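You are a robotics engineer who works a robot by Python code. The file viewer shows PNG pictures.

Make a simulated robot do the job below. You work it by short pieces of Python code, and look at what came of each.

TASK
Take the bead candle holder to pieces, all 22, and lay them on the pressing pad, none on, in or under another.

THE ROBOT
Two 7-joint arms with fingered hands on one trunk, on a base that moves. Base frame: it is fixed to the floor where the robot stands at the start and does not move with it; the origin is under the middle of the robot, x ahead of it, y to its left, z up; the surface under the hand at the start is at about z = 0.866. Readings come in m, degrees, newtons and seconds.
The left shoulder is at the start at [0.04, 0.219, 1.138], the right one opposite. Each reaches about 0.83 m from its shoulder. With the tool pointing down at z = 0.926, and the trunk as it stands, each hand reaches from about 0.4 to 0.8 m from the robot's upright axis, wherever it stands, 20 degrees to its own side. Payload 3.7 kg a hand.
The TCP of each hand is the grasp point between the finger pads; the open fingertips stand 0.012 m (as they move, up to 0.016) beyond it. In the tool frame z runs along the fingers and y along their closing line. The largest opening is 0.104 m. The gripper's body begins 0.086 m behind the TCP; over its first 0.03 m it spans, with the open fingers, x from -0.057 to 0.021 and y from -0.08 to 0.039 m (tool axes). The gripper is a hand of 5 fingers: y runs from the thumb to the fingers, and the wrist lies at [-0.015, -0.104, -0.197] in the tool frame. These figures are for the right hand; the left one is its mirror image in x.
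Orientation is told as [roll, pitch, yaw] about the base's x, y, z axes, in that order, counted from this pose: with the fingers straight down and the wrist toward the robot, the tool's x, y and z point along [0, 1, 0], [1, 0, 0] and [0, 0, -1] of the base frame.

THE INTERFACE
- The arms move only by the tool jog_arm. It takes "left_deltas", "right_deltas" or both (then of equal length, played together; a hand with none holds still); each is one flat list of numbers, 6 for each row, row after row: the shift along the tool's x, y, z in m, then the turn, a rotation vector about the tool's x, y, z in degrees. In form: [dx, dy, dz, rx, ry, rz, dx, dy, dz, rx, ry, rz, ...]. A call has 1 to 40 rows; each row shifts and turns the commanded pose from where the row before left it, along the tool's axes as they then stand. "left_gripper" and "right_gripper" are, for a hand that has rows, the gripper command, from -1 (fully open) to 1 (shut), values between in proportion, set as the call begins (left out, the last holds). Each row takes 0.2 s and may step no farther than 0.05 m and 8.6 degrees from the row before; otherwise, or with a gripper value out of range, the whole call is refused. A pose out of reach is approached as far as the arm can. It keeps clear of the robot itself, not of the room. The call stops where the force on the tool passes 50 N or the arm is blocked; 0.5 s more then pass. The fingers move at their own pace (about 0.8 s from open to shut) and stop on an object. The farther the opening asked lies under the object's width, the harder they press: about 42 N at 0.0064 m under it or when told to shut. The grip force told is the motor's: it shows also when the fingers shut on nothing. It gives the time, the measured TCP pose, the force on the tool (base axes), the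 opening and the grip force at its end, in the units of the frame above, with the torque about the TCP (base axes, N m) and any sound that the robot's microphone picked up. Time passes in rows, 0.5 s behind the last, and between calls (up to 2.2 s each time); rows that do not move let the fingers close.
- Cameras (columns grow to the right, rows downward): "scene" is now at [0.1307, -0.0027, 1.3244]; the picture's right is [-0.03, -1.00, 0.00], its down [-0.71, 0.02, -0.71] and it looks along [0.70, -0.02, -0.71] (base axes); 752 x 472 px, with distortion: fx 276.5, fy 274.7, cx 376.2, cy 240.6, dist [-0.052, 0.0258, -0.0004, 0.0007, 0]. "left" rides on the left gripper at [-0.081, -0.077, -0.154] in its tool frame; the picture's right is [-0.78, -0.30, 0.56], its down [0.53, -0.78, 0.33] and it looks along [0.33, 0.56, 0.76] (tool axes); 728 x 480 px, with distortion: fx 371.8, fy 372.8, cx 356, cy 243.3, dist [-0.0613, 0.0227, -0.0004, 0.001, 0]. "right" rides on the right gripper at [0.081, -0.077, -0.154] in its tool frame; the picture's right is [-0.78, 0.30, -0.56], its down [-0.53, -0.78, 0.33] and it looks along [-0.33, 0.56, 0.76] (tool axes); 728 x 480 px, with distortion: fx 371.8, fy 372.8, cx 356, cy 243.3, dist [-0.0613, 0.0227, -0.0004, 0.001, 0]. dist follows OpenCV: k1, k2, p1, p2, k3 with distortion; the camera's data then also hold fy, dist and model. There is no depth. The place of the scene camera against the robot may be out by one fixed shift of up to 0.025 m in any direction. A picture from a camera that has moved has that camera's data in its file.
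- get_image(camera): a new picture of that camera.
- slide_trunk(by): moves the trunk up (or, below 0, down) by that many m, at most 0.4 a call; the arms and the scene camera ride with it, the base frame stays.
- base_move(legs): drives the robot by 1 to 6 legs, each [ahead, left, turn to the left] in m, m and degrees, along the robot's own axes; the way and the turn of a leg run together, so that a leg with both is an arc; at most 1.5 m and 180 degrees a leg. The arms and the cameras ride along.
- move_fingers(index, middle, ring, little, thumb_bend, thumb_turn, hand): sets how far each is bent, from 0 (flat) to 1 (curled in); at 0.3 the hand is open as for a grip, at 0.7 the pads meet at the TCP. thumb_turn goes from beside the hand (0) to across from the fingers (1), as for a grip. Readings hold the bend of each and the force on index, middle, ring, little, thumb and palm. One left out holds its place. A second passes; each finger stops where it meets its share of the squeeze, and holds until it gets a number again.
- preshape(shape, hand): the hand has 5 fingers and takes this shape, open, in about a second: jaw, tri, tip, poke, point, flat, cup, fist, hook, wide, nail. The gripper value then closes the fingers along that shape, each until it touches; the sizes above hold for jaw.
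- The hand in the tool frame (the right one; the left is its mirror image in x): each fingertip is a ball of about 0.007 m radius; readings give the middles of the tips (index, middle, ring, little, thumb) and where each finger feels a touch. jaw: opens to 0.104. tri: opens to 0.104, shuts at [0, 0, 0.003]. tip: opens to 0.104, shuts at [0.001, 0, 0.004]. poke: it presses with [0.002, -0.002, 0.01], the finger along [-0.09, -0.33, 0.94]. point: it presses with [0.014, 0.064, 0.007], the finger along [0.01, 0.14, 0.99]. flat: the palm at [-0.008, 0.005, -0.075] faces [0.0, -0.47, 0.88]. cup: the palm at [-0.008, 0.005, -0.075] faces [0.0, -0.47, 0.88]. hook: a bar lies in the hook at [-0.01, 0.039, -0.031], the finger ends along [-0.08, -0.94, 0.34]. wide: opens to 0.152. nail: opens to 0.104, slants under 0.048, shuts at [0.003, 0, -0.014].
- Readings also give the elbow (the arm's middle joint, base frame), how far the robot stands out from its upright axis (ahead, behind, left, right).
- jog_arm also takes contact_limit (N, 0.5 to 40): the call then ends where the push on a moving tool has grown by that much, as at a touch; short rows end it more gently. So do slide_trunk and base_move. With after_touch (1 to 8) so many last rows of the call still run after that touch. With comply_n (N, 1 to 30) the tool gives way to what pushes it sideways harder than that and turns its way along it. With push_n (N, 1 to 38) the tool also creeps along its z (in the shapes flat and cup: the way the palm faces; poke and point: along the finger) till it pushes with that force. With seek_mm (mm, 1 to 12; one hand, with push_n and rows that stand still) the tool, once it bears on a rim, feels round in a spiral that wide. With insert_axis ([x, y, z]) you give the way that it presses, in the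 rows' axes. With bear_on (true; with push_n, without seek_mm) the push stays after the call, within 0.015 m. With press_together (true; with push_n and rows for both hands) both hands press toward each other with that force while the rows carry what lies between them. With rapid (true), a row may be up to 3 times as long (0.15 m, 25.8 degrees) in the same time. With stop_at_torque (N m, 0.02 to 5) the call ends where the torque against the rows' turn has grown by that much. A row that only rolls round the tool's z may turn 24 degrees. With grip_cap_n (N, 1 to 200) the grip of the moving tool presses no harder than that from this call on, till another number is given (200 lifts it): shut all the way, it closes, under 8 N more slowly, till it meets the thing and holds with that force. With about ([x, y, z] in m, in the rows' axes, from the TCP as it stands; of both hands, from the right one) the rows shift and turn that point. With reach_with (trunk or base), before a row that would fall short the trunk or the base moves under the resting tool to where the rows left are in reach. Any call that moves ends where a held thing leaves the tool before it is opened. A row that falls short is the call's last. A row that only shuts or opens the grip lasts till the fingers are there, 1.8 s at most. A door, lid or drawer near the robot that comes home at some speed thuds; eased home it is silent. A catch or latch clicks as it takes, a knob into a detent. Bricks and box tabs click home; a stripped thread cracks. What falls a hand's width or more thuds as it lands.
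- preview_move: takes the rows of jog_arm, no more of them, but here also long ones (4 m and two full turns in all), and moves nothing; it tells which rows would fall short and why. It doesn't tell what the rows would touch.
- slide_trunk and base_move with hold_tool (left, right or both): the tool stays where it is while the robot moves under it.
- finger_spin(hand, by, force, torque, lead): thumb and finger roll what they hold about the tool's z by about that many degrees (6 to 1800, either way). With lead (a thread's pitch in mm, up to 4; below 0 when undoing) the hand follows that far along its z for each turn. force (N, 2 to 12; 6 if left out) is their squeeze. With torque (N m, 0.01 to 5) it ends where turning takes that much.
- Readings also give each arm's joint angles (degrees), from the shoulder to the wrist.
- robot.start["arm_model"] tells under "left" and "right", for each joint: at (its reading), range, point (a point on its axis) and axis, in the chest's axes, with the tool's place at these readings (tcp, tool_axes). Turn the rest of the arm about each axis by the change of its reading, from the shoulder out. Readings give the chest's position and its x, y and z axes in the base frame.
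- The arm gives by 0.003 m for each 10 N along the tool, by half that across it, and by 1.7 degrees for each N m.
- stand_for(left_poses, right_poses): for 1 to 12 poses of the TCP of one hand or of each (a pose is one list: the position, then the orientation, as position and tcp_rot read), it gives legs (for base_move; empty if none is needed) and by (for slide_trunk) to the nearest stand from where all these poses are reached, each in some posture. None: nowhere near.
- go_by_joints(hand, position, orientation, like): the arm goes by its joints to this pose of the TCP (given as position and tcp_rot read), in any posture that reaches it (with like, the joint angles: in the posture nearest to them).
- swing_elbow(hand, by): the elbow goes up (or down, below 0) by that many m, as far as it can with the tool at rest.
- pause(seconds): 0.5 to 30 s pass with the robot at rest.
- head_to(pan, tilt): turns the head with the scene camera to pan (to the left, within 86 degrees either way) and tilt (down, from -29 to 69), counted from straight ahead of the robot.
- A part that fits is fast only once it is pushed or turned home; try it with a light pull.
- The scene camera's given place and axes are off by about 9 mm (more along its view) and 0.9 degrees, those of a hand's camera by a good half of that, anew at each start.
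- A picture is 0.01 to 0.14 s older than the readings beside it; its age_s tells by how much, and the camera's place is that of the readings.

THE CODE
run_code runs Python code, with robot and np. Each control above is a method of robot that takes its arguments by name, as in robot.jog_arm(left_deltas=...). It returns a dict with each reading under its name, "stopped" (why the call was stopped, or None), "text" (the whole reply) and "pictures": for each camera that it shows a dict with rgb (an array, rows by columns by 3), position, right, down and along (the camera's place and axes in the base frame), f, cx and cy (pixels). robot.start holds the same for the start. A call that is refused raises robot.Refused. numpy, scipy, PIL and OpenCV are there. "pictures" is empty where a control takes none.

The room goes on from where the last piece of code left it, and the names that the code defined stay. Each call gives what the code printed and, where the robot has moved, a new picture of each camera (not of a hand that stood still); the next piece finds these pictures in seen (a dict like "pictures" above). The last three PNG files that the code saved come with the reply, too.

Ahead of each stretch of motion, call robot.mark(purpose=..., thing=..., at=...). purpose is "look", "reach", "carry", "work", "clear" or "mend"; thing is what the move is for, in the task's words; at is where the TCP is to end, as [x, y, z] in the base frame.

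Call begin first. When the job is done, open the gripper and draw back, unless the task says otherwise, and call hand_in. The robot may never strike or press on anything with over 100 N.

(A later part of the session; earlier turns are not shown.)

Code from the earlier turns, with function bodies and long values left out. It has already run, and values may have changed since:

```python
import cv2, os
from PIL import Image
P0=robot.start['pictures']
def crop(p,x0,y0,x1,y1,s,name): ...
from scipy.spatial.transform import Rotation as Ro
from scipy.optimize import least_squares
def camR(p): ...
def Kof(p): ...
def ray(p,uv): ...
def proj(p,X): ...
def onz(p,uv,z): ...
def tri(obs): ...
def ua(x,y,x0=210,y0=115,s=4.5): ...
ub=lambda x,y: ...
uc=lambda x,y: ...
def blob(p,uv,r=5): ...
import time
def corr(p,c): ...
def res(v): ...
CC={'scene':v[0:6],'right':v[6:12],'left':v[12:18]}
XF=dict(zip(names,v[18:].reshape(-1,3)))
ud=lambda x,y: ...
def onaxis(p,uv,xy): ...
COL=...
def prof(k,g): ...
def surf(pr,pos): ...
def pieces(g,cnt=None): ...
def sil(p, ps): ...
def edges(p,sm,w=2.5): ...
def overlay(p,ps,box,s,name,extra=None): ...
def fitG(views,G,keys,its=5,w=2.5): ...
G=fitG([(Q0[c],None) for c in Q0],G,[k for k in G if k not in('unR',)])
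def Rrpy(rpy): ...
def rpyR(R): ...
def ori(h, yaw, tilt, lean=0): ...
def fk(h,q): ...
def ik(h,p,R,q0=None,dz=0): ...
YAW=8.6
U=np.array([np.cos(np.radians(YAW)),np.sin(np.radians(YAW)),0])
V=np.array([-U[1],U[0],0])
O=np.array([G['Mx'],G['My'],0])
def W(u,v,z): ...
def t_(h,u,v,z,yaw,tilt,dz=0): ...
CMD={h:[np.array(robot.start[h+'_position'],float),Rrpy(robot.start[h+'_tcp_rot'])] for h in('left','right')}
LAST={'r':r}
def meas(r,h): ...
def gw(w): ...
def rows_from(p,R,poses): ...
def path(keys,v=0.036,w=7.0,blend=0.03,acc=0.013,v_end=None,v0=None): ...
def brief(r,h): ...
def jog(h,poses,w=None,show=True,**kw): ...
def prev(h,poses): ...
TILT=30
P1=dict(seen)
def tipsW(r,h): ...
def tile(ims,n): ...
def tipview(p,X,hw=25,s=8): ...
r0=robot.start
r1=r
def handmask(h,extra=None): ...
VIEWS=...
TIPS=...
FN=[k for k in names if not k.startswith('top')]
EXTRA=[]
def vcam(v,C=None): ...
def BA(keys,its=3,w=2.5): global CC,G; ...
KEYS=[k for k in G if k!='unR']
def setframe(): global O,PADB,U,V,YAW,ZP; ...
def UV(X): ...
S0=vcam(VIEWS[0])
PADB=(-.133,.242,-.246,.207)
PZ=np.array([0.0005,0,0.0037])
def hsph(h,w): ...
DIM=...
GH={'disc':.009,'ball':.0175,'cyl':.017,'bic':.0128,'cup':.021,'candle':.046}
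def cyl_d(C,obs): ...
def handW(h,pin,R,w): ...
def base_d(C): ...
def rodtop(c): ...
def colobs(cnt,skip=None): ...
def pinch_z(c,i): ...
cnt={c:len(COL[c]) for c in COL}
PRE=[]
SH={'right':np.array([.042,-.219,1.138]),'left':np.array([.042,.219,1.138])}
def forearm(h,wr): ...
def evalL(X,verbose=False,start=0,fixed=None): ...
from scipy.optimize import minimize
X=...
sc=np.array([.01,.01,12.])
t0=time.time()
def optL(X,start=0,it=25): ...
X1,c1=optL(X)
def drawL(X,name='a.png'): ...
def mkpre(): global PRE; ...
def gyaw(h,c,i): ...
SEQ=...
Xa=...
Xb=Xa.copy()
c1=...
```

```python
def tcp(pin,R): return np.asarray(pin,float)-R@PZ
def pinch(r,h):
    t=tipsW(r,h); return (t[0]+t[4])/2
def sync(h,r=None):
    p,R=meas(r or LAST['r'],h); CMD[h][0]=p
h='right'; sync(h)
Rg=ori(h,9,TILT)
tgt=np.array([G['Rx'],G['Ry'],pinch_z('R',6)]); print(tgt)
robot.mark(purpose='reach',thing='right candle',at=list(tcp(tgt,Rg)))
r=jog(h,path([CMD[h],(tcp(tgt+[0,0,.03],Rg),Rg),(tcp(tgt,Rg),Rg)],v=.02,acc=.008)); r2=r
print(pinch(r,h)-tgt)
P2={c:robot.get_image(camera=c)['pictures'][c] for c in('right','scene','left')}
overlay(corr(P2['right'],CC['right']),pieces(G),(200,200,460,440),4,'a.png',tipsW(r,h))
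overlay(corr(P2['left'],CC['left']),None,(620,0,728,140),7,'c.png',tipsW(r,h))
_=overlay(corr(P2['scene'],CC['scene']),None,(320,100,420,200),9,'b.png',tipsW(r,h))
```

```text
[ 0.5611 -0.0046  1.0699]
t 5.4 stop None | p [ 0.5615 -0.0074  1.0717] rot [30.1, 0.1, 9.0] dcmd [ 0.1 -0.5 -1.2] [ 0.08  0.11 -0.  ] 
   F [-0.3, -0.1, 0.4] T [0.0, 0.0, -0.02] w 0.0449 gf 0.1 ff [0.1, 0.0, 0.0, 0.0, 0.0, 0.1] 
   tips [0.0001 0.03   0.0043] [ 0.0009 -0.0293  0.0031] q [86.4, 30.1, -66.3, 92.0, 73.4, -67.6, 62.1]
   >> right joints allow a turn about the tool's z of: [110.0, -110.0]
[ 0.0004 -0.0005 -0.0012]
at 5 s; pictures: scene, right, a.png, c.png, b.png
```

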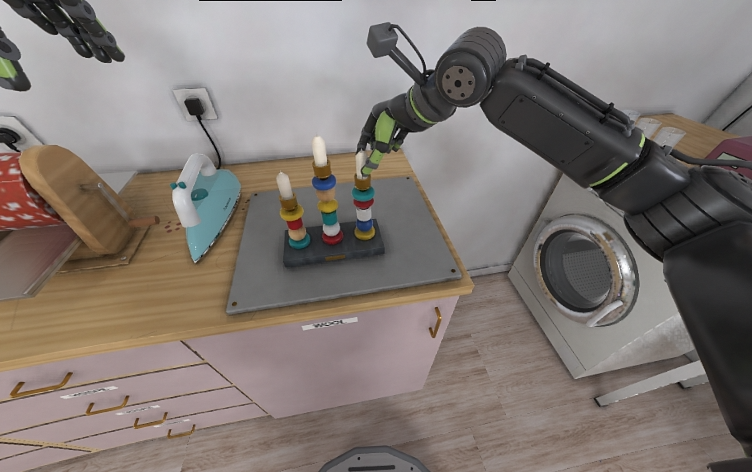

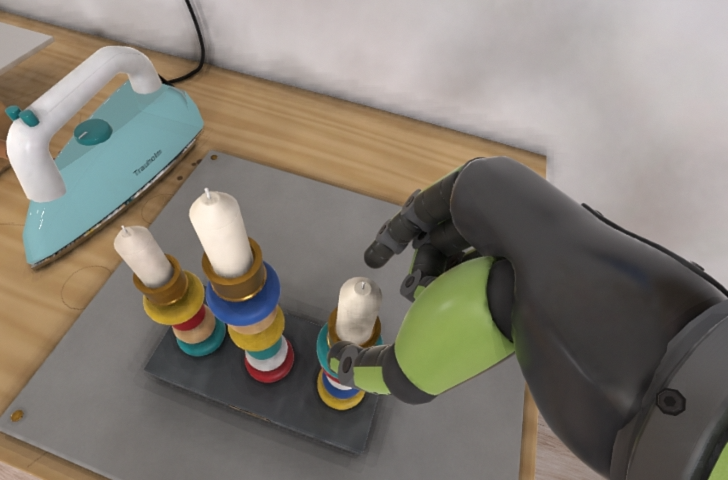

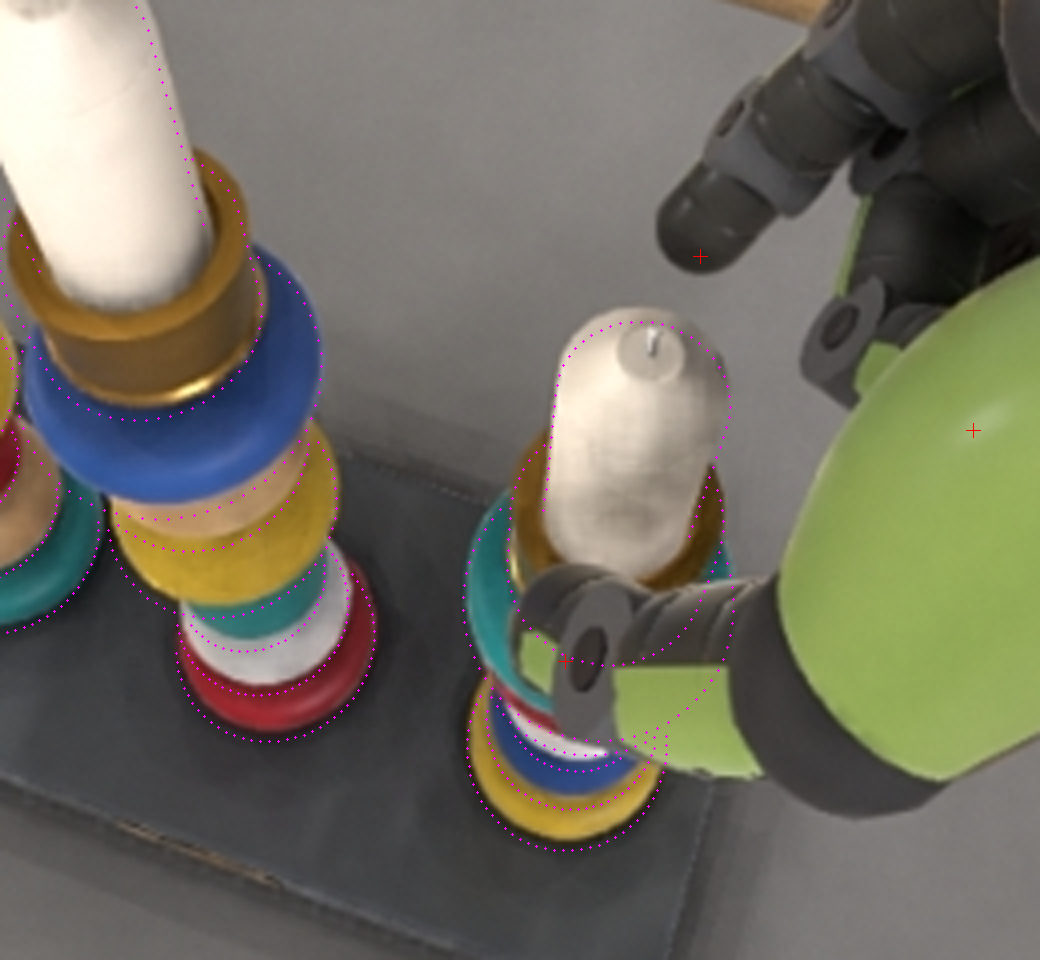

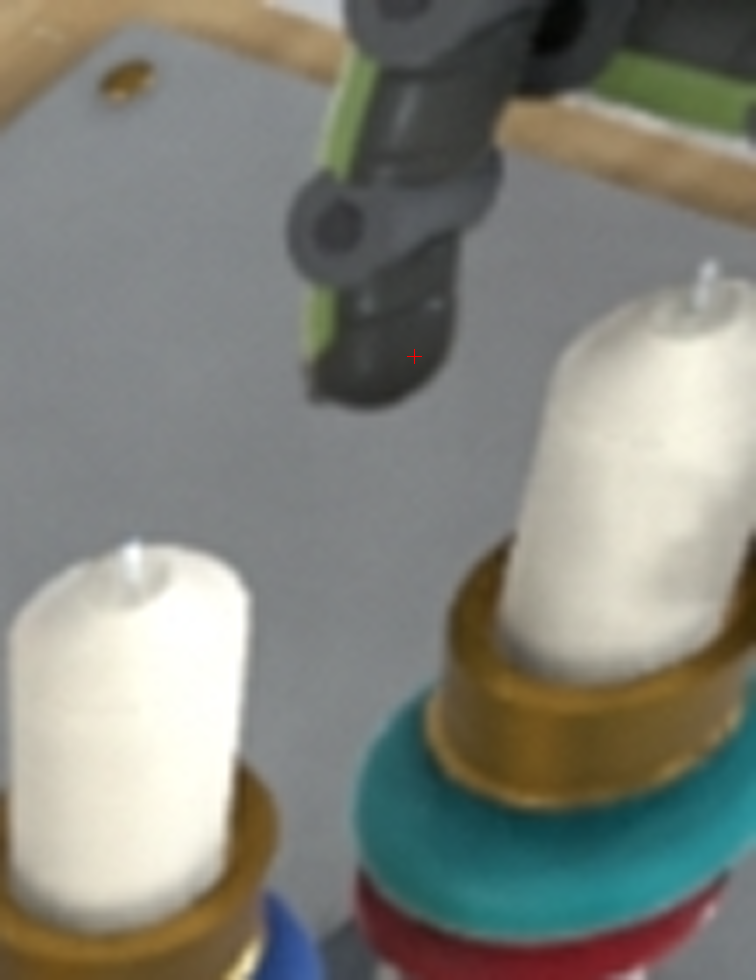

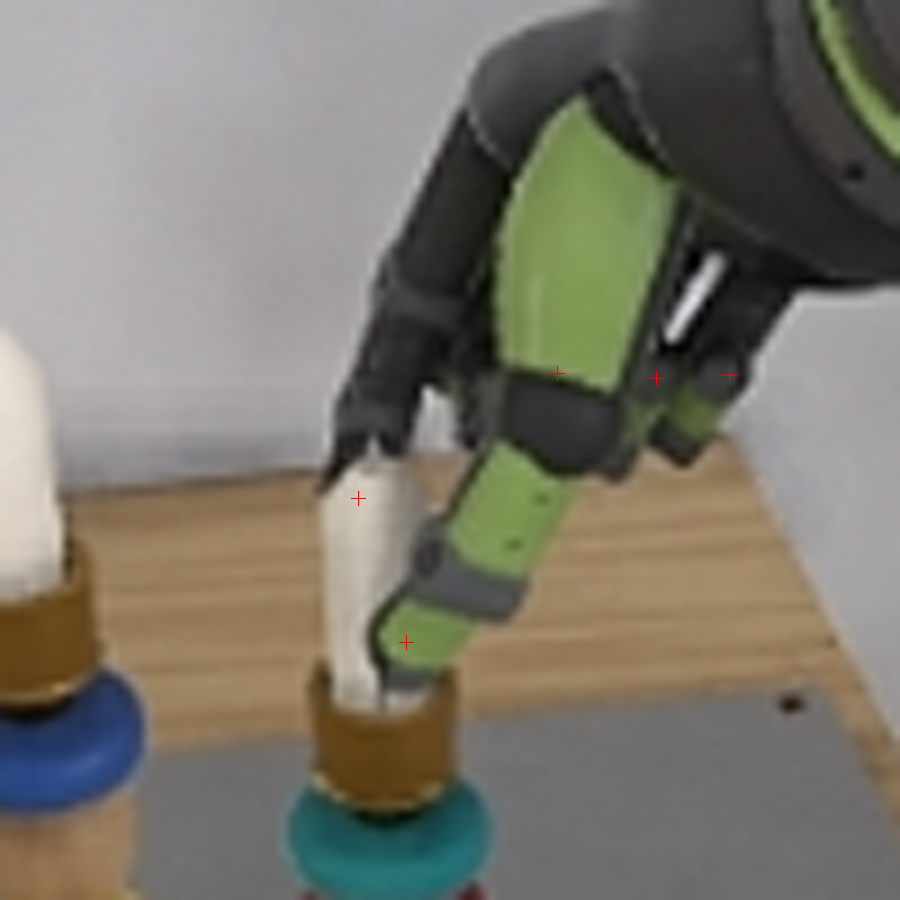

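```python
def cam_in_tool(pic,r,h):
    p,R=meas(r,h); return R.T@(pic['position']-p)*1000, np.degrees(Ro.from_matrix(R.T@camR(pic)).as_rotvec())
g3=robot.get_image(camera='right')['pictures']['right']
for n,pic,rr in[('P0',P0['right'],r0),('P1',P1['right'],r1),('P2',P2['right'],r2),('seen',seen['right'],r2),('g3',g3,r2)]: print(n,pic['position'],cam_in_tool(pic,rr,'right'),pic['age_s'])
overlay(corr(g3,CC['right']),pieces(G),(200,200,460,440),4,'a.png',tipsW(r,h))
print(open('now.json').read()[:1500])
```

```text
P0 [ 0.4107 -0.0356  1.3925] (array([  82.2346,  -76.4571, -154.3668]), array([-38.4845,  38.603 , 143.5655])) 0.117
P1 [ 0.4917 -0.0284  1.3004] (array([  80.4628,  -77.3067, -152.7043]), array([-38.5188,  38.432 , 143.509 ])) 0.098
P2 [ 0.4893 -0.0251  1.2444] (array([  81.1928,  -74.3813, -152.4027]), array([-38.4421,  38.4987, 143.5585])) 0.09
seen [ 0.4893 -0.0251  1.2444] (array([  81.1928,  -74.3813, -152.4027]), array([-38.4421,  38.4987, 143.5585])) 0.09
g3 [ 0.4893 -0.0251  1.2444] (array([  81.1928,  -74.3813, -152.4027]), array([-38.4421,  38.4987, 143.5585])) 0.09
{"scene": "pics/012_scene", "right": "pics/012_right", "left": "pics/012_left"}
at 5 s; pictures: a.png
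```

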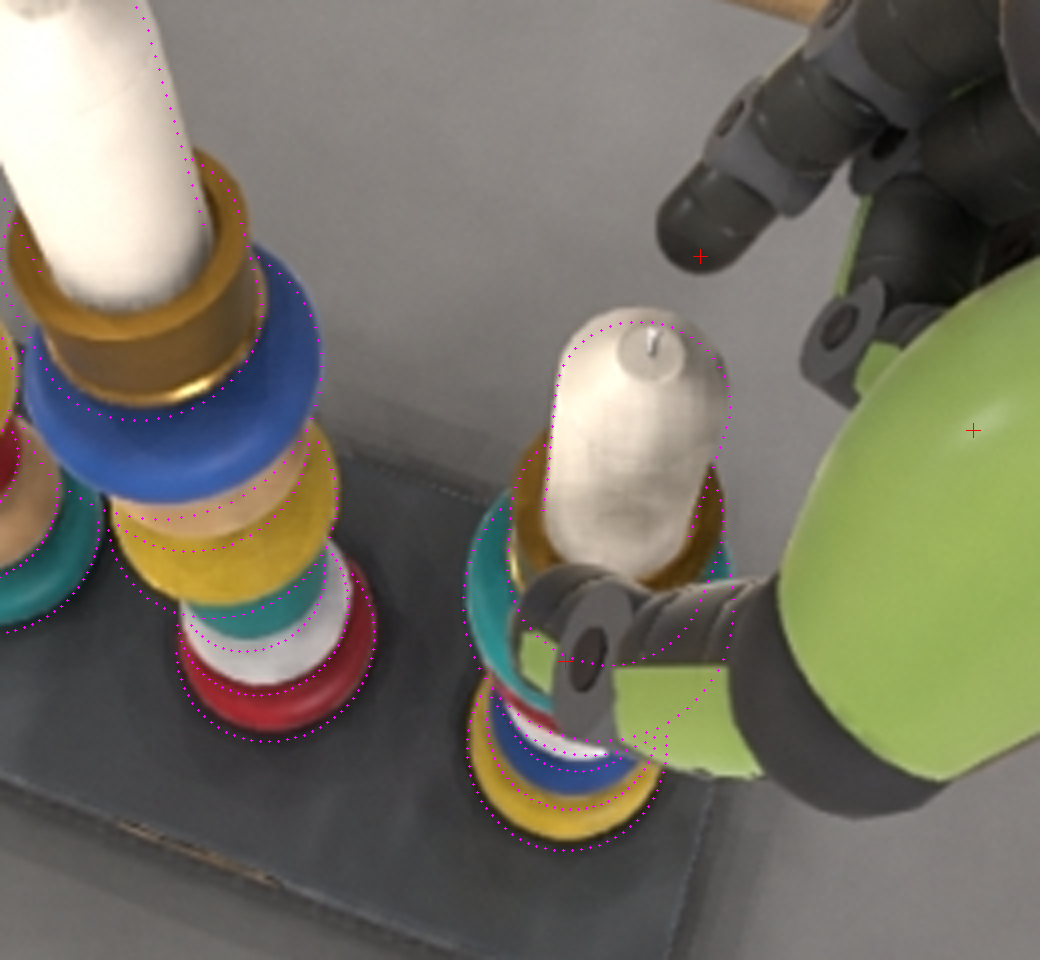

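```python
CMD[h][0]=meas(r2,h)[0]+np.array([.001,.0009,-.0006])
def still(h,n=1): return [(CMD[h][0].copy(),CMD[h][1].copy())]*n
r=jog(h,still(h,1),w=0,grip_cap_n=10); r3=r
print(r['text'])
```

```text
t 7.3 stop None | p [ 0.5614 -0.0073  1.0718] rot [30.1, 0.1, 9.0] dcmd [-1.1 -0.8  0.7] [ 0.08  0.11 -0.  ] 
   F [0.3, -0.5, -0.1] T [0.0, 0.01, -0.03] w 0.0144 gf 9.7 ff [10.1, 0.1, 0.1, 0.0, 9.9, 0.0] 
   tips [0.0004 0.0119 0.0041] [-0.0005 -0.0185  0.0023] q [86.4, 30.0, -66.3, 92.0, 73.4, -67.7, 62.1]
   >> right_touch: [[0.0001, 0.0079, 0.0036], -, -, -, [0.0013, -0.0133, 0.0026]]
   >> right joints allow a turn about the tool's z of: [110.0, -110.0]
clock: 7.3
left_position: [0.4524, 0.2833, 1.2497]
left_tcp_rot: [-0.1, 0.0, 0.1]
left_force: [-0.6, 0.2, 0.4]
left_mean force: [0.1, -0.2, 0.09]
left_torque: [0.02, 0.0, 0.01]
left_width: 0.1036
left_gripper_force: 0.1
left_shape: jaw
left_bend: [0.3, 0.3, 0.3, 0.3, 0.3, 0.97]
left_finger forces: [0.0, 0.0, 0.0, 0.0, 0.0, 0.0]
left_fingertips: [[-0.0063, 0.0577, 0.0032], [0.0103, 0.0587, 0.0039], [0.0278, 0.0609, -0.0002], [0.0429, 0.0564, -0.019], [0.0, -0.0591, 0.0016]]
left_joint angles: [108.3, 49.2, -50.7, 94.8, 78.9, -115.3, 39.0]
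left_elbow: [0.2459, 0.4477, 1.2203]
right_position: [0.5614, -0.0073, 1.0718]
right_tcp_rot: [30.1, 0.1, 9.0]
right_force: [0.3, -0.5, -0.1]
right_mean force: [-0.01, -0.03, 0.13]
right_torque: [0.0, 0.01, -0.03]
right_width: 0.0144
right_gripper_force: 9.7
right_shape: tip
right_bend: [0.65, 0.96, 0.98, 0.99, 0.62, 1.0]
right_finger forces: [10.1, 0.1, 0.1, 0.0, 9.9, 0.0]
right_fingertips: [[0.0004, 0.0119, 0.0041], [-0.0083, -0.0033, -0.0528], [-0.0247, -0.0075, -0.06], [-0.0361, -0.0071, -0.0661], [-0.0005, -0.0185, 0.0023]]
right_touch: [[0.0001, 0.0079, 0.0036], -, -, -, [0.0013, -0.0133, 0.0026]]
right_joint angles: [86.4, 30.0, -66.3, 92.0, 73.4, -67.7, 62.1]
right_elbow: [0.3241, -0.3612, 1.1293]
right joints allow a turn about the tool's z of: [110.0, -110.0]
trunk travel left (down, up): [-0.375, 0.096]
robot x, y, heading: [-0.0012, -0.0022, -0.2]
stands out: [0.613, 0.359, 0.528, 0.437]
chest position: [0.0028, 0.0009, 1.1377]
chest axes: [[1.0, 0.0, -0.0024], [0.0, 1.0, -0.0008], [0.0024, 0.0008, 1.0]]
head pan, tilt: [-2.0, 45.0]
at 7 s; pictures: scene, right
```

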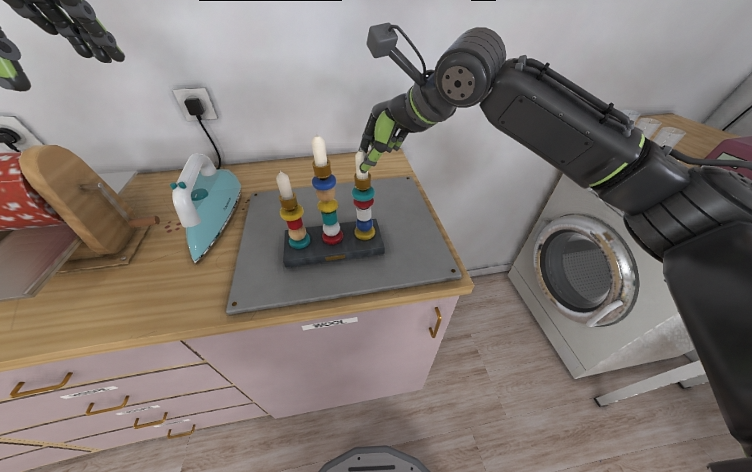

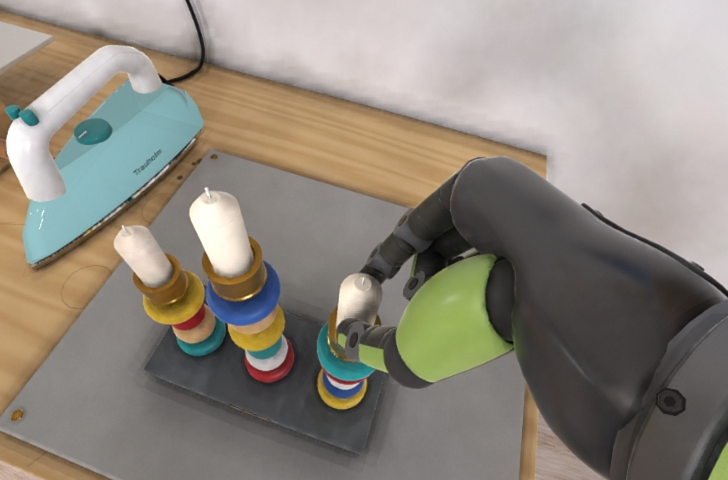

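```python
P3=dict(seen); T2=[CMD[h][0].copy(),CMD[h][1].copy()]
def up(h,steps):
    p,R=CMD[h]; return [(p+[0,0,s],R) for s in np.cumsum(steps)]
robot.mark(purpose='work',thing='right candle',at=list(CMD[h][0]+[0,0,.032]))
r=jog(h,up(h,[.002,.005,.005,.005,.005,.005,.005]),contact_limit=2.5); r4=r
```

```text
t 9.1 stop None | p [ 0.5629 -0.0054  1.103 ] rot [30.1, 0.1, 9.0] dcmd [ 0.4  1.1 -0.1] [ 0.08  0.11 -0.  ] 
   F [-0.1, 0.2, 0.2] T [-0.02, 0.0, 0.03] w 0.0143 gf 9.6 ff [10.1, 0.0, 0.0, 0.0, 10.0, 0.0] 
   tips [0.0004 0.0119 0.0041] [-0.0005 -0.0185  0.0023] q [89.6, 28.6, -64.7, 89.5, 75.7, -70.8, 61.1]
   >> right_touch: [[0.0006, 0.0074, 0.0039], -, -, -, [0.0015, -0.0139, 0.0036]]
   >> right joints allow a turn about the tool's z of: [100.0, -110.0]
at 9 s; pictures: scene, right
```

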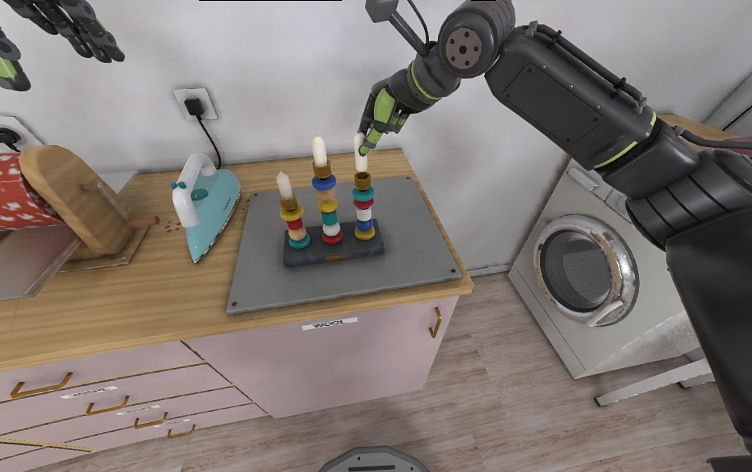

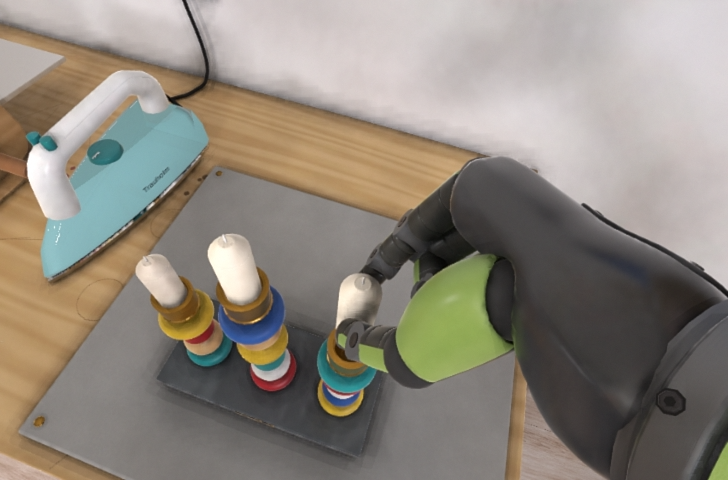

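```python
P4={c:robot.get_image(camera=c)['pictures'][c] for c in('right','scene','left')}
T4=[CMD[h][0].copy(),CMD[h][1].copy()]
MOUNT={}
for hh in('right','left'):
    L_=[(P0[hh],r0)]+([(P1[hh],r1),(P2[hh],r2),(P4[hh],r4)] if hh=='right' else [])
    MOUNT[hh]=(np.array([.081 if hh=='right' else -.081,-.077,-.154]),Ro.from_matrix([meas(rr,hh)[1].T@camR(pic) for pic,rr in L_]).mean().as_matrix())
print(cam_in_tool(P4['right'],r4,'right'),cam_in_tool(P0['left'],r0,'left'))
def tcp_from_cam(pic,hh,R):
    return pic['position']-R@MOUNT[hh][0]
def mkview(pic,hh,p,R):
    q=dict(pic); q['position']=p+R@MOUNT[hh][0]; q['right'],q['down'],q['along']=(R@MOUNT[hh][1]).T; return q
def blend(pic,rr,hh,dead=None):
    p,R=meas(rr,hh); ps=[p,tcp_from_cam(pic,hh,R)]+([dead,dead] if dead is not None else [])
    Rm=Ro.from_matrix([R,camR(pic)@MOUNT[hh][1].T]).mean().as_matrix()
    return np.mean(ps,0),Rm
print(tcp_from_cam(P4['right'],h,T4[1])-T4[0])
VIEWS[1]['p']=mkview(P0['right'],'right',*blend(P0['right'],r0,'right',np.array(r0['right_position'])+[-.0005,-.0002,.0011]))
VIEWS[2]['p']=mkview(P0['left'],'left',*blend(P0['left'],r0,'left'))
m=handmask('right')
VIEWS[3]['p']=dict(mkview(P1['right'],'right',*blend(P1['right'],r1,'right',np.array(r1['right_position'])+[.0011,.0004,-.0018])),mask=m)
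p_=dict(mkview(P2['right'],'right',*blend(P2['right'],r2,'right',T2[0])),mask=m)
VIEWS.append(dict(cam='right',p=p_,cnt=None,f={'rivFL':np.array(blob(p_,(214,157),4)),'rivNL':np.array(blob(p_,(17,415),8))}))
m2=m.copy(); m2[265:345,330:400]=True
p_=dict(mkview(P4['right'],'right',*blend(P4['right'],r4,'right',T4[0])),mask=m2)
VIEWS.append(dict(cam='right',p=p_,cnt={'L':6,'M':8,'R':6},f={'rivFL':np.array(blob(p_,(219,173),4)),'rivNL':np.array(blob(p_,(38,421),7))}))
TIPS=[(v,Xt,uv,sg*1.8) for v,Xt,uv,sg in TIPS]
EXTRA.append(lambda g,X,C:((np.array([g['Rx'],g['Ry'],0])-T2[0])@T2[1][:,1]+.004)/.001)
BA(KEYS); setframe()
a=overlay(corr(P4['scene'],CC['scene']),None,(335,120,395,200),11,None)
b=overlay(corr(P4['left'],CC['left']),None,(648,0,728,120),7,None)
Image.fromarray(tile([a,b],2)).save('a.png')
_=overlay(vcam(VIEWS[4]),pieces(G),(200,200,460,440),4,'b.png')
```

```text
(array([  79.4451,  -76.1558, -153.8746]), array([-38.6226,  38.4957, 143.4915])) (array([ -81.3354,  -76.5722, -154.2922]), array([ -38.4717,  -38.2906, -143.6348]))
[ 0.0018 -0.0003 -0.0009]
cost 65.50083460401773
scene [ 9.4508 11.9591 -2.8463] [-0.2957  0.2838  0.3353]
right [-3.5744  3.5588 -4.5165] [-0.3008 -0.177   0.5159]
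left [ 2.657   0.8199 -1.5665] [-0.2329 -0.001   0.1253]
{'zb': (0.8952, 2.7), 'dR': (0.0222, 0.1), 'dh': (0.014, 0.8), 'drc': (0.0047, 1.1), 'bR': (0.018, 0.1), 'bh': (0.0345, 0.5), 'cR': (0.0146, 0.2), 'ch': (0.0294, 0.6), 'kR': (0.0202, 0.2), 'kh': (0.0255, 0.5), 'kr': (0.01, 2.3), 'kb': (0.001, 0.9), 'uR': (0.0153, 0.1), 'uh': (0.0205, 0.9), 'un': (0.0099, 0.7), 'nR': (0.0106, 0.1), 'nh': (0.0439, 2.4), 'nt': (0.0042, 2.3), 'ntr': (0.0073, 2.0), 'Lx': (0.5387, 0.9), 'Ly': (0.1343, 1.0), 'Mx': (0.5489, 0.9), 'My': (0.0649, 1.1), 'Rx': (0.5592, 0.9), 'Ry': (-0.0046, 1.3)}
{'rivFL': [0.7511, 0.2935, 0.8723], 'rivFR': [0.8141, -0.1333, 0.8723], 'rivNL': [0.4044, 0.2423, 0.8722], 'rivNR': [0.4661, -0.1835, 0.8722], 'baseNL': [0.4884, 0.161, 0.8951], 'baseFL': [0.5775, 0.1746, 0.8952], 'baseNR': [0.5169, -0.0438, 0.8952], 'baseFR': [0.6101, -0.0311, 0.8952]}
tips [[-0.8, 3.8], [1.2, 0.5], [0.0, 0.0], [0.8, 0.7], [-0.1, 0.2], [0.5, -0.3], [-0.4, -1.2]]
at 9 s; pictures: a.png, b.png
```

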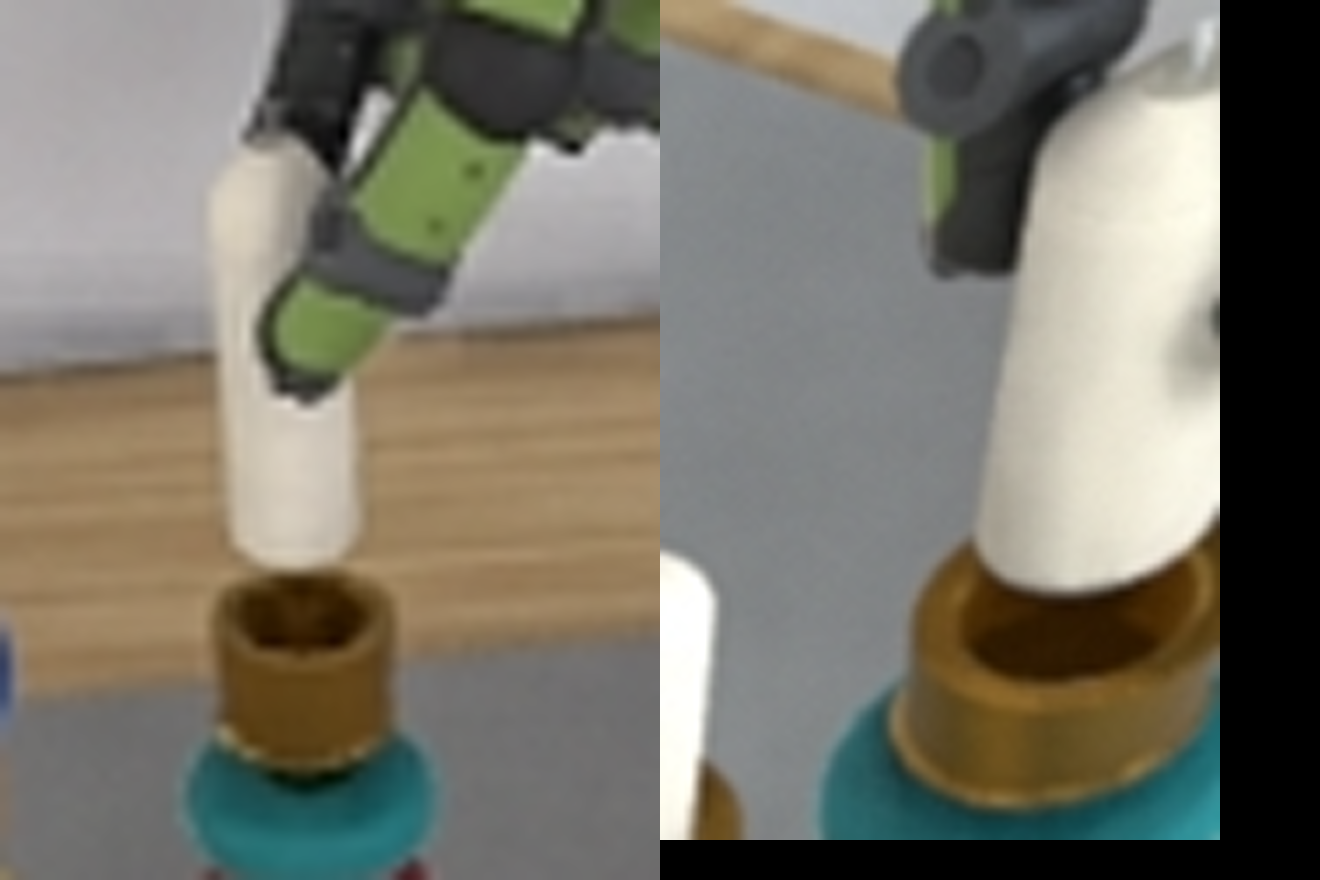

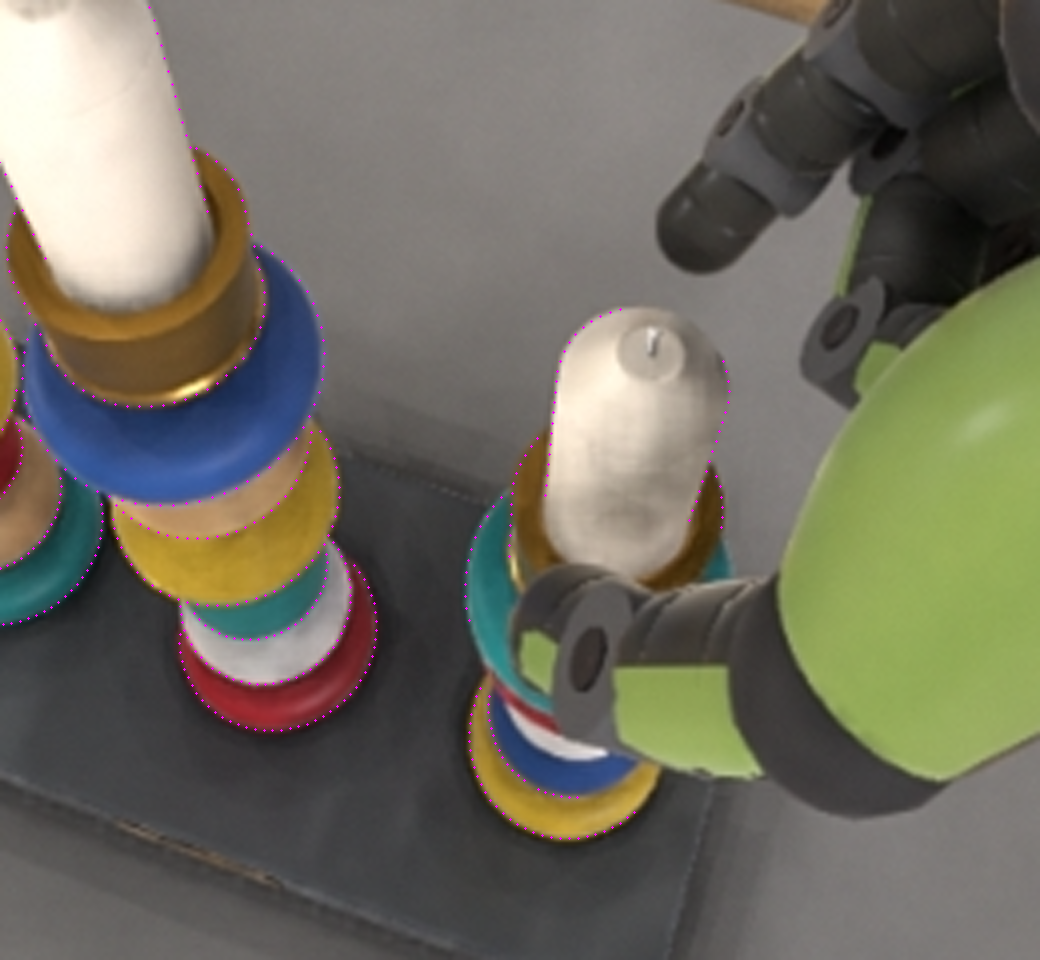

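```python
def fit_obj(pr,pos,views,tilt0=(0,0),its=4,w=3,free=(1,1,1,1,1),show=None):
    """views: (cam, mask or None, box); pr profile with origin at the foot"""
    S_=surf(pr,np.zeros(3)); x=np.r_[pos,tilt0].astype(float); fr=np.array(free,bool); x0=x.copy()
    def pts(x): return S_@Ro.from_rotvec([x[3],x[4],0]).as_matrix().T+x[:3]
    for it in range(its):
        D=[]
        for p in views:
            sm=sil(p,[('o',0,'o',pts(x))])
            if len(sm)<4: continue
            e,ok=edges(p,sm,w); sm=[s for s,o in zip(sm,ok) if o]
            if len(sm)<4: continue
            D.append((p,np.array([s[1] for s in sm]),np.array([s[2] for s in sm]),np.array([s[3] for s in sm])[:,None],np.array([s[4] for s in sm]),e[ok]))
        def rs(y):
            z=x.copy(); z[fr]=y; A=pts(z)
            return np.concatenate([((proj(p,A[a]*(1-t)+A[b]*t)-e)*n).sum(1) for p,a,b,t,n,e in D]+[(z-x0)/np.array([.005,.005,.005,.2,.2])])
        s=least_squares(rs,x[fr],loss='soft_l1',f_scale=.4,x_scale=np.array([.001,.001,.001,.02,.02])[fr]); x[fr]=s.x
    if show:
        ims=[]
        for p in views:
            q=proj(p,pts(x)); c=q.mean(0).astype(int); hw=int(max(np.ptp(q,axis=0))*.5+14); x_,y_=max(c[0]-hw,0),max(c[1]-hw,0)
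            ims.append(overlay(p,[('o',0,'o',pts(x))],(x_,y_,x_+2*hw,y_+2*hw),max(1,500//(2*hw)),None))
        Image.fromarray(tile(ims,len(ims))).save(show)
    return x,np.sqrt((s.fun**2).mean())
def candle_pr(Lc=.062): return np.c_[[.0098,.0105,.0105,.0105,.0105,.0105,.0045],[0,.0007,.015,.03,.045,Lc-.0075,Lc]]
Sc=vcam(VIEWS[0]); Sc['rgb']=P4['scene']['rgb']; Lc_=vcam(VIEWS[2]); Lc_['rgb']=P4['left']['rgb']; Rc=vcam(VIEWS[5]); Rc.pop('mask')
us=lambda x,y:ua(x,y,335,120,11); ul=lambda x,y:ua(x-660,y,648,0,7)
top,e=tri([(Sc,np.array(us(268,146))),(Lc_,np.array(ul(1195,68))),(Rc,np.array([362.5,284.5]))]); print(top,e)
bot,e=tri([(Sc,np.array(us(295,535))),(Lc_,np.array(ul(1104,522)))]); print(bot,e,top-bot)
mk=np.zeros((472,752),bool); mk[135:157,361:375]=True; Sc['mask']=mk
mk=np.zeros((480,728),bool); mk[318:,:]=True; Rc['mask']=mk
x,e=fit_obj(candle_pr(np.linalg.norm(top-bot)),bot,[Sc,Lc_,Rc],show='a.png'); print(x[:3],np.degrees(x[3:]),e,'pinch',CMD[h][0]+CMD[h][1]@PZ)
mkpre()
Xb[:10]=[(.13,-.045,9),(.172,-.095,-12),(.172,-.148,-14),(.173,-.203,-19),(.105,-.205,-10),(.032,-.205,-10),(-.04,-.2,0),(-.1,-.125,0),(.085,-.135,5),(-.098,-.2,0)]
Xb[13:]=[(.135,.178,15),(.12,.085,9),(.07,.168,40),(.005,.15,10),(-.06,.165,60),(-.09,.09,80),(.11,.02,-10),(-.092,-.01,80)]
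Xb,c1=optL(Xb,it=20); print(c1); evalL(Xb,True); drawL(Xb,'b.png')
```

```text
[ 0.5613 -0.0028  1.1228] [array([0.3968, 0.0433]), array([0.0986, 0.1476]), array([-1.0821, -0.9336])]
[ 0.5579 -0.0038  1.059 ] [array([-0.0352,  0.0393]), array([ 0.0641, -0.1234])] [0.0034 0.001  0.0638]
[ 0.5592 -0.0037  1.0581] [-0.5933  2.548 ] 0.3804756432197636 pinch [ 0.5621 -0.0042  1.1001]
right M disc 0.024
left M bic 0.018
left M cyl 0.017
left M ball 0.014
left M disc 0.009
18.946855432043552
0 right R candle uv 0.124 -0.038 yaw 15 col 0.023 base 0.045 placed 0.100 grasp 0.100 gap 0.100 edge 0.108 gb 0.066 D 0.579
1 right M candle uv 0.168 -0.092 yaw -11 col 0.029 base 0.082 placed 0.017 grasp 0.173 gap 0.049 edge 0.063 gb 0.111 D 0.579
2 right R cup uv 0.165 -0.141 yaw -12 col 0.062 base 0.073 placed 0.021 grasp 0.112 gap 0.024 edge 0.062 gb 0.108 D 0.576
3 right M cup uv 0.178 -0.200 yaw -23 col 0.095 base 0.112 placed 0.017 grasp 0.138 gap 0.029 edge 0.016 gb 0.146 D 0.579
4 right R disc uv 0.114 -0.206 yaw -34 col 0.065 base 0.069 placed 0.021 grasp 0.090 gap 0.026 edge 0.017 gb 0.099 D 0.512
5 right M disc uv 0.042 -0.206 yaw -32 col 0.058 base 0.065 placed 0.021 grasp 0.113 gap 0.028 edge 0.018 gb 0.079 D 0.441
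6 right R bic uv -0.028 -0.159 yaw 2 col 0.055 base 0.045 placed 0.020 grasp 0.080 gap 0.041 edge 0.056 gb 0.034 D 0.411
7 right R cyl uv -0.101 -0.127 yaw 13 col 0.049 base 0.024 placed 0.020 grasp 0.073 gap 0.045 edge 0.017 gb 0.044 D 0.360
8 right R ball uv 0.082 -0.134 yaw 1 col 0.033 base 0.018 placed 0.016 grasp 0.040 gap 0.039 edge 0.059 gb 0.027 D 0.513
9 right R disc uv -0.092 -0.196 yaw 4 col 0.120 base 0.088 placed 0.022 grasp 0.020 gap 0.032 edge 0.018 gb 0.079 D 0.362
10 left L candle uv 0.207 0.029 yaw 17 col 0.024 base 0.116 placed 0.051 grasp 0.155 gap 0.087 edge 0.024 gb 0.150 D 0.579
11 left L cup uv 0.207 0.083 yaw 16 col 0.062 base 0.104 placed 0.028 grasp 0.133 gap 0.028 edge 0.020 gb 0.145 D 0.576
12 left L disc uv 0.202 0.148 yaw 19 col 0.114 base 0.104 placed 0.042 grasp 0.119 gap 0.027 edge 0.017 gb 0.139 D 0.566
13 left L cyl uv 0.140 0.176 yaw 25 col 0.088 base 0.075 placed 0.020 grasp 0.118 gap 0.031 edge 0.016 gb 0.102 D 0.496
14 left L ball uv 0.112 0.076 yaw -2 col 0.031 base 0.015 placed 0.019 grasp 0.109 gap 0.062 edge 0.099 gb 0.047 D 0.517
15 left L disc uv 0.076 0.168 yaw 53 col 0.037 base 0.024 placed 0.020 grasp 0.041 gap 0.028 edge 0.016 gb 0.047 D 0.415
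16 left M ball uv 0.012 0.140 yaw -4 col 0.055 base 0.021 placed 0.018 grasp 0.118 gap 0.030 edge 0.035 gb 0.017 D 0.424
17 left M bic uv -0.045 0.166 yaw 90 col 0.051 base 0.011 placed 0.031 grasp 0.103 gap 0.024 edge 0.016 gb 0.041 D 0.350
18 left M cyl uv -0.080 0.074 yaw 84 col 0.058 base 0.019 placed 0.038 grasp 0.097 gap 0.064 edge 0.038 gb 0.019 D 0.356
19 left M ball uv 0.119 0.013 yaw -19 col 0.036 base 0.027 placed 0.009 grasp 0.046 gap 0.023 edge 0.105 gb 0.054 D 0.567
20 left M disc uv -0.092 -0.014 yaw 77 col 0.061 base 0.024 placed 0.021 grasp 0.028 gap 0.051 edge 0.019 gb 0.023 D 0.395
at 9 s; pictures: a.png, b.png
```

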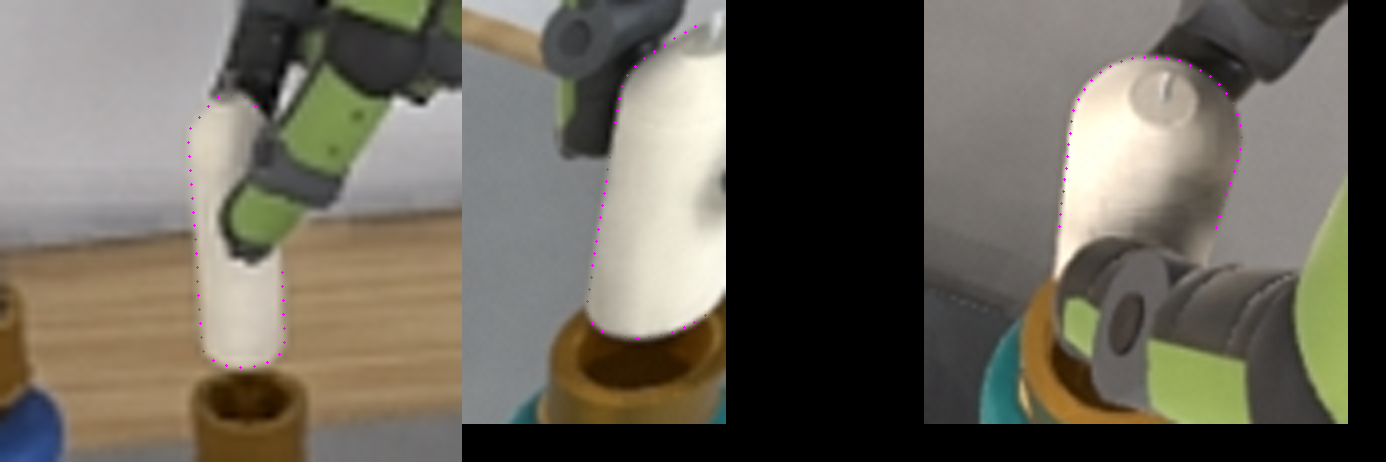

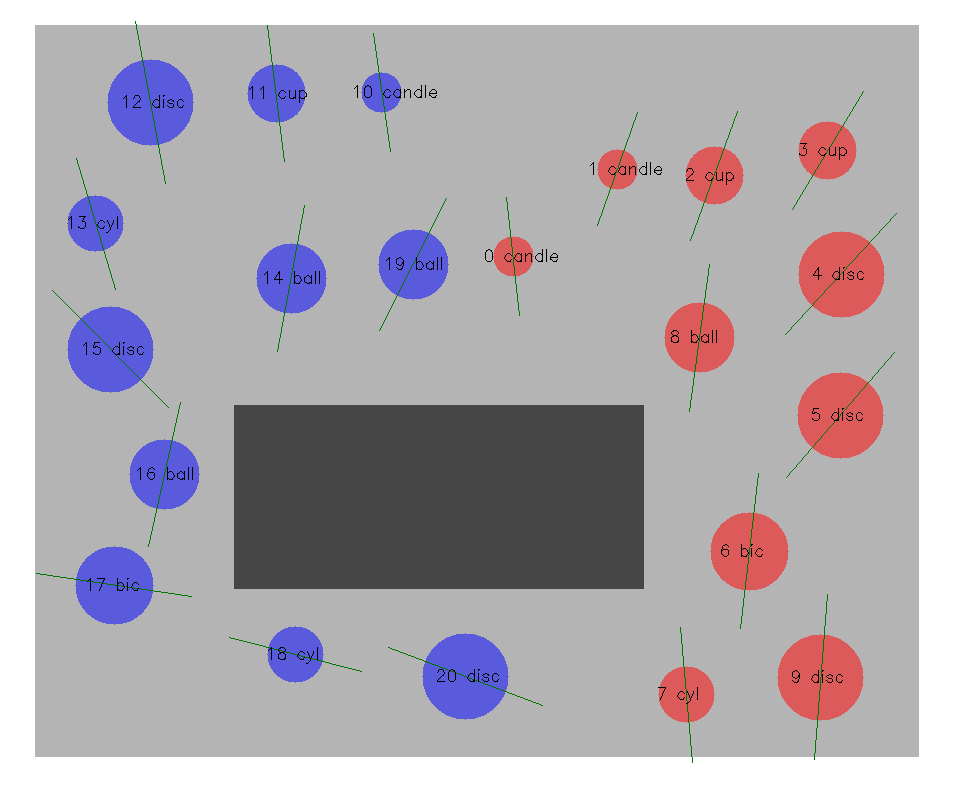

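```python
CNT={'L':6,'M':8,'R':6}; PLACED=[]
def obstacles(skip=None,placed=True):
    o=colobs(CNT,skip)+([(p['xy'][0],p['xy'][1],DIM[p['k']][0],ZP,ZP+DIM[p['k']][1]) for p in PLACED] if placed else [])
    return np.array(o)
def check(h,poses,w,held=None,skip=None,start=None,verbose=True):
    obs=obstacles(skip); best=[1,1,1,1]; at=[0]*4; pp=[start or CMD[h]]+list(poses)
    for n in range(len(pp)-1):
        for t in(.25,.5,.75,1):
            p=pp[n][0]*(1-t)+pp[n+1][0]*t; R=pp[n+1][1] if t>.5 else pp[n][1]; pin=p+R@PZ
            C=handW(h,pin,R,w); FA,D=forearm(h,p+R@np.array([-.015 if h=='right' else .015,-.104,-.197]))
            d=[cyl_d(C,obs).min(),cyl_d(FA,obs).min(),base_d(C).min(),1]
            if held:
                r_,H=DIM[held]; a=np.linspace(0,2*np.pi,12,endpoint=False)
                pts=np.array([(pin[0]+r_*np.cos(x),pin[1]+r_*np.sin(x),pin[2]-GH[held]+z,0) for x in a for z in(0,H/2)]+[(pin[0],pin[1],pin[2]-GH[held],0)])
                d[3]=min(cyl_d(pts,obs).min(),base_d(pts).min())
            for j in range(4):
                if d[j]<best[j]: best[j]=d[j]; at[j]=n
    if verbose: print('clearance hand %.3f@%d forearm %.3f@%d base %.3f@%d held %.3f@%d'%tuple(x for j in range(4) for x in(best[j],at[j])),'rows',len(poses))
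    return best
def Rz(a): return Ro.from_euler('z',a,degrees=True).as_matrix()
GH['candle']=.042; DIM['candle']=(.0105,.069)
# held piece: foot point and axis in the tool frame
def hold(h,foot,tilt=(0,0)):
    p,R=CMD[h]; return dict(foot=R.T@(foot-p),axis=R.T@Ro.from_rotvec([tilt[0],tilt[1],0]).as_matrix()[:,2])
def place_pose(h,H,u,v,yaw,z):
    R=ori(h,yaw,TILT); a=R@H['axis']; c=np.cross(a,[0,0,1]); R=Ro.from_rotvec(c).as_matrix()@R
    return W(u,v,z)-R@H['foot'],R
HELD=hold(h,x[:3],x[3:]); print(HELD)
pp,Rp=place_pose(h,HELD,.13,-.046,11,ZP+.010)
p0=CMD[h][0]
ps=path([CMD[h],(np.r_[pp[:2]+.012*U[:2],p0[2]+.008],Rp),(pp+[0,0,.05],Rp),(pp,Rp)],blend=[.06,.02],v=.032,acc=.01)
check(h,ps,.021,'candle'); prev(h,ps); print(pp,rpyR(Rp))
```

```text
{'foot': array([-0.0197, -0.0028,  0.0406]), 'axis': array([ 0.5023,  0.0455, -0.8635])}
clearance hand 0.035@13 forearm 0.054@13 base 0.058@13 held 0.015@0 rows 14
14 rows: every row is in reach
right fingertips at the last pose, as now bent (base frame): [[0.697, 0.041, 0.926], [0.688, -0.001, 0.975], [0.69, -0.019, 0.972], [0.691, -0.032, 0.97], [0.668, 0.034, 0.925]]
[0.6855 0.035  0.9273] [30.1875 -2.6086 10.9957]
at 9 s; pictures: scene
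```

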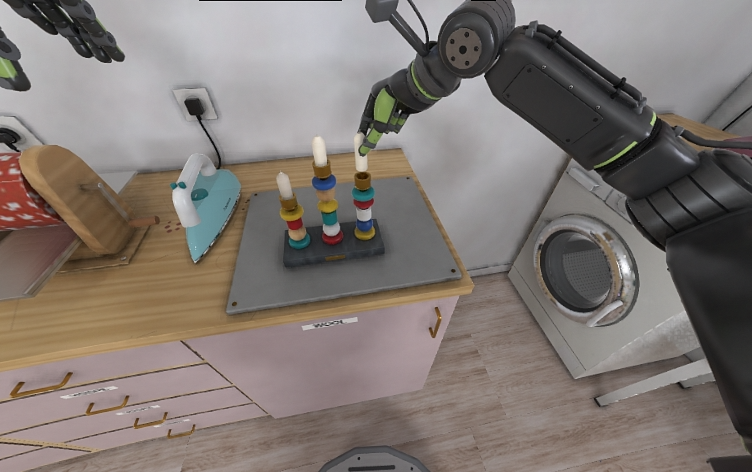

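```python
robot.mark(purpose='carry',thing='right candle',at=list(pp-[0,0,.01]))
r=jog(h,ps); r5=r
before=[CMD[h][0].copy(),CMD[h][1].copy()]; off=meas(r,h)[0]-CMD[h][0]
r=jog(h,up(h,[-.003]+[-.0015]*9),contact_limit=1.5); r6=r
print('foot z',(CMD[h][0]+CMD[h][1]@HELD['foot']))
```

```text
t 12.3 stop None | p [0.6867 0.0353 0.9287] rot [30.2, -2.7, 11.1] dcmd [1.2 0.3 1.4] [ 0.03 -0.09  0.1 ] 
   F [-0.9, -0.1, 0.6] T [-0.01, 0.0, -0.02] w 0.014 gf 10.2 ff [9.7, 0.1, 0.0, 0.1, 9.5, 0.0] 
   tips [0.0004 0.0119 0.0041] [ 0.0012 -0.0182  0.0026] q [76.1, 9.7, -68.5, 49.5, 74.7, -46.8, 32.2]
   >> right_touch: [[0.0001, 0.0073, 0.0034], -, -, -, [0.0007, -0.0133, 0.0033]]
   >> right joints allow a turn about the tool's z of: [50.0, -30.0]
t 14.3 stop stopped in row 8 (right hand): the force on the tool changed by as much as was asked; the commanded pose now lies on the row's line, as far along as the tool got | p [0.6867 0.0365 0.9188] rot [30.2, -2.6, 10.9] dcmd [0. 0. 0.] [0. 0. 0.] 
   F [-0.7, -0.6, 0.2] T [-0.01, 0.02, 0.0] w 0.0139 gf 10.3 ff [9.8, 0.0, 0.1, 0.0, 9.6, 0.0] 
   tips [0.0004 0.0119 0.0041] [ 0.0012 -0.0182  0.0026] q [75.0, 9.7, -68.5, 49.3, 74.3, -45.9, 31.7]
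   >> right_touch: [[-0.0002, 0.0083, 0.0043], -, -, -, [0.002, -0.0131, 0.0038]]
   >> right joints allow a turn about the tool's z of: [50.0, -30.0]
   >> stopped in row 8 (right hand): the force on the tool changed by as much as was asked; the commanded pose now lies on the row's line, as far along as the tool got
foot z [0.6853 0.0397 0.8737]
at 14 s; pictures: scene, right
```

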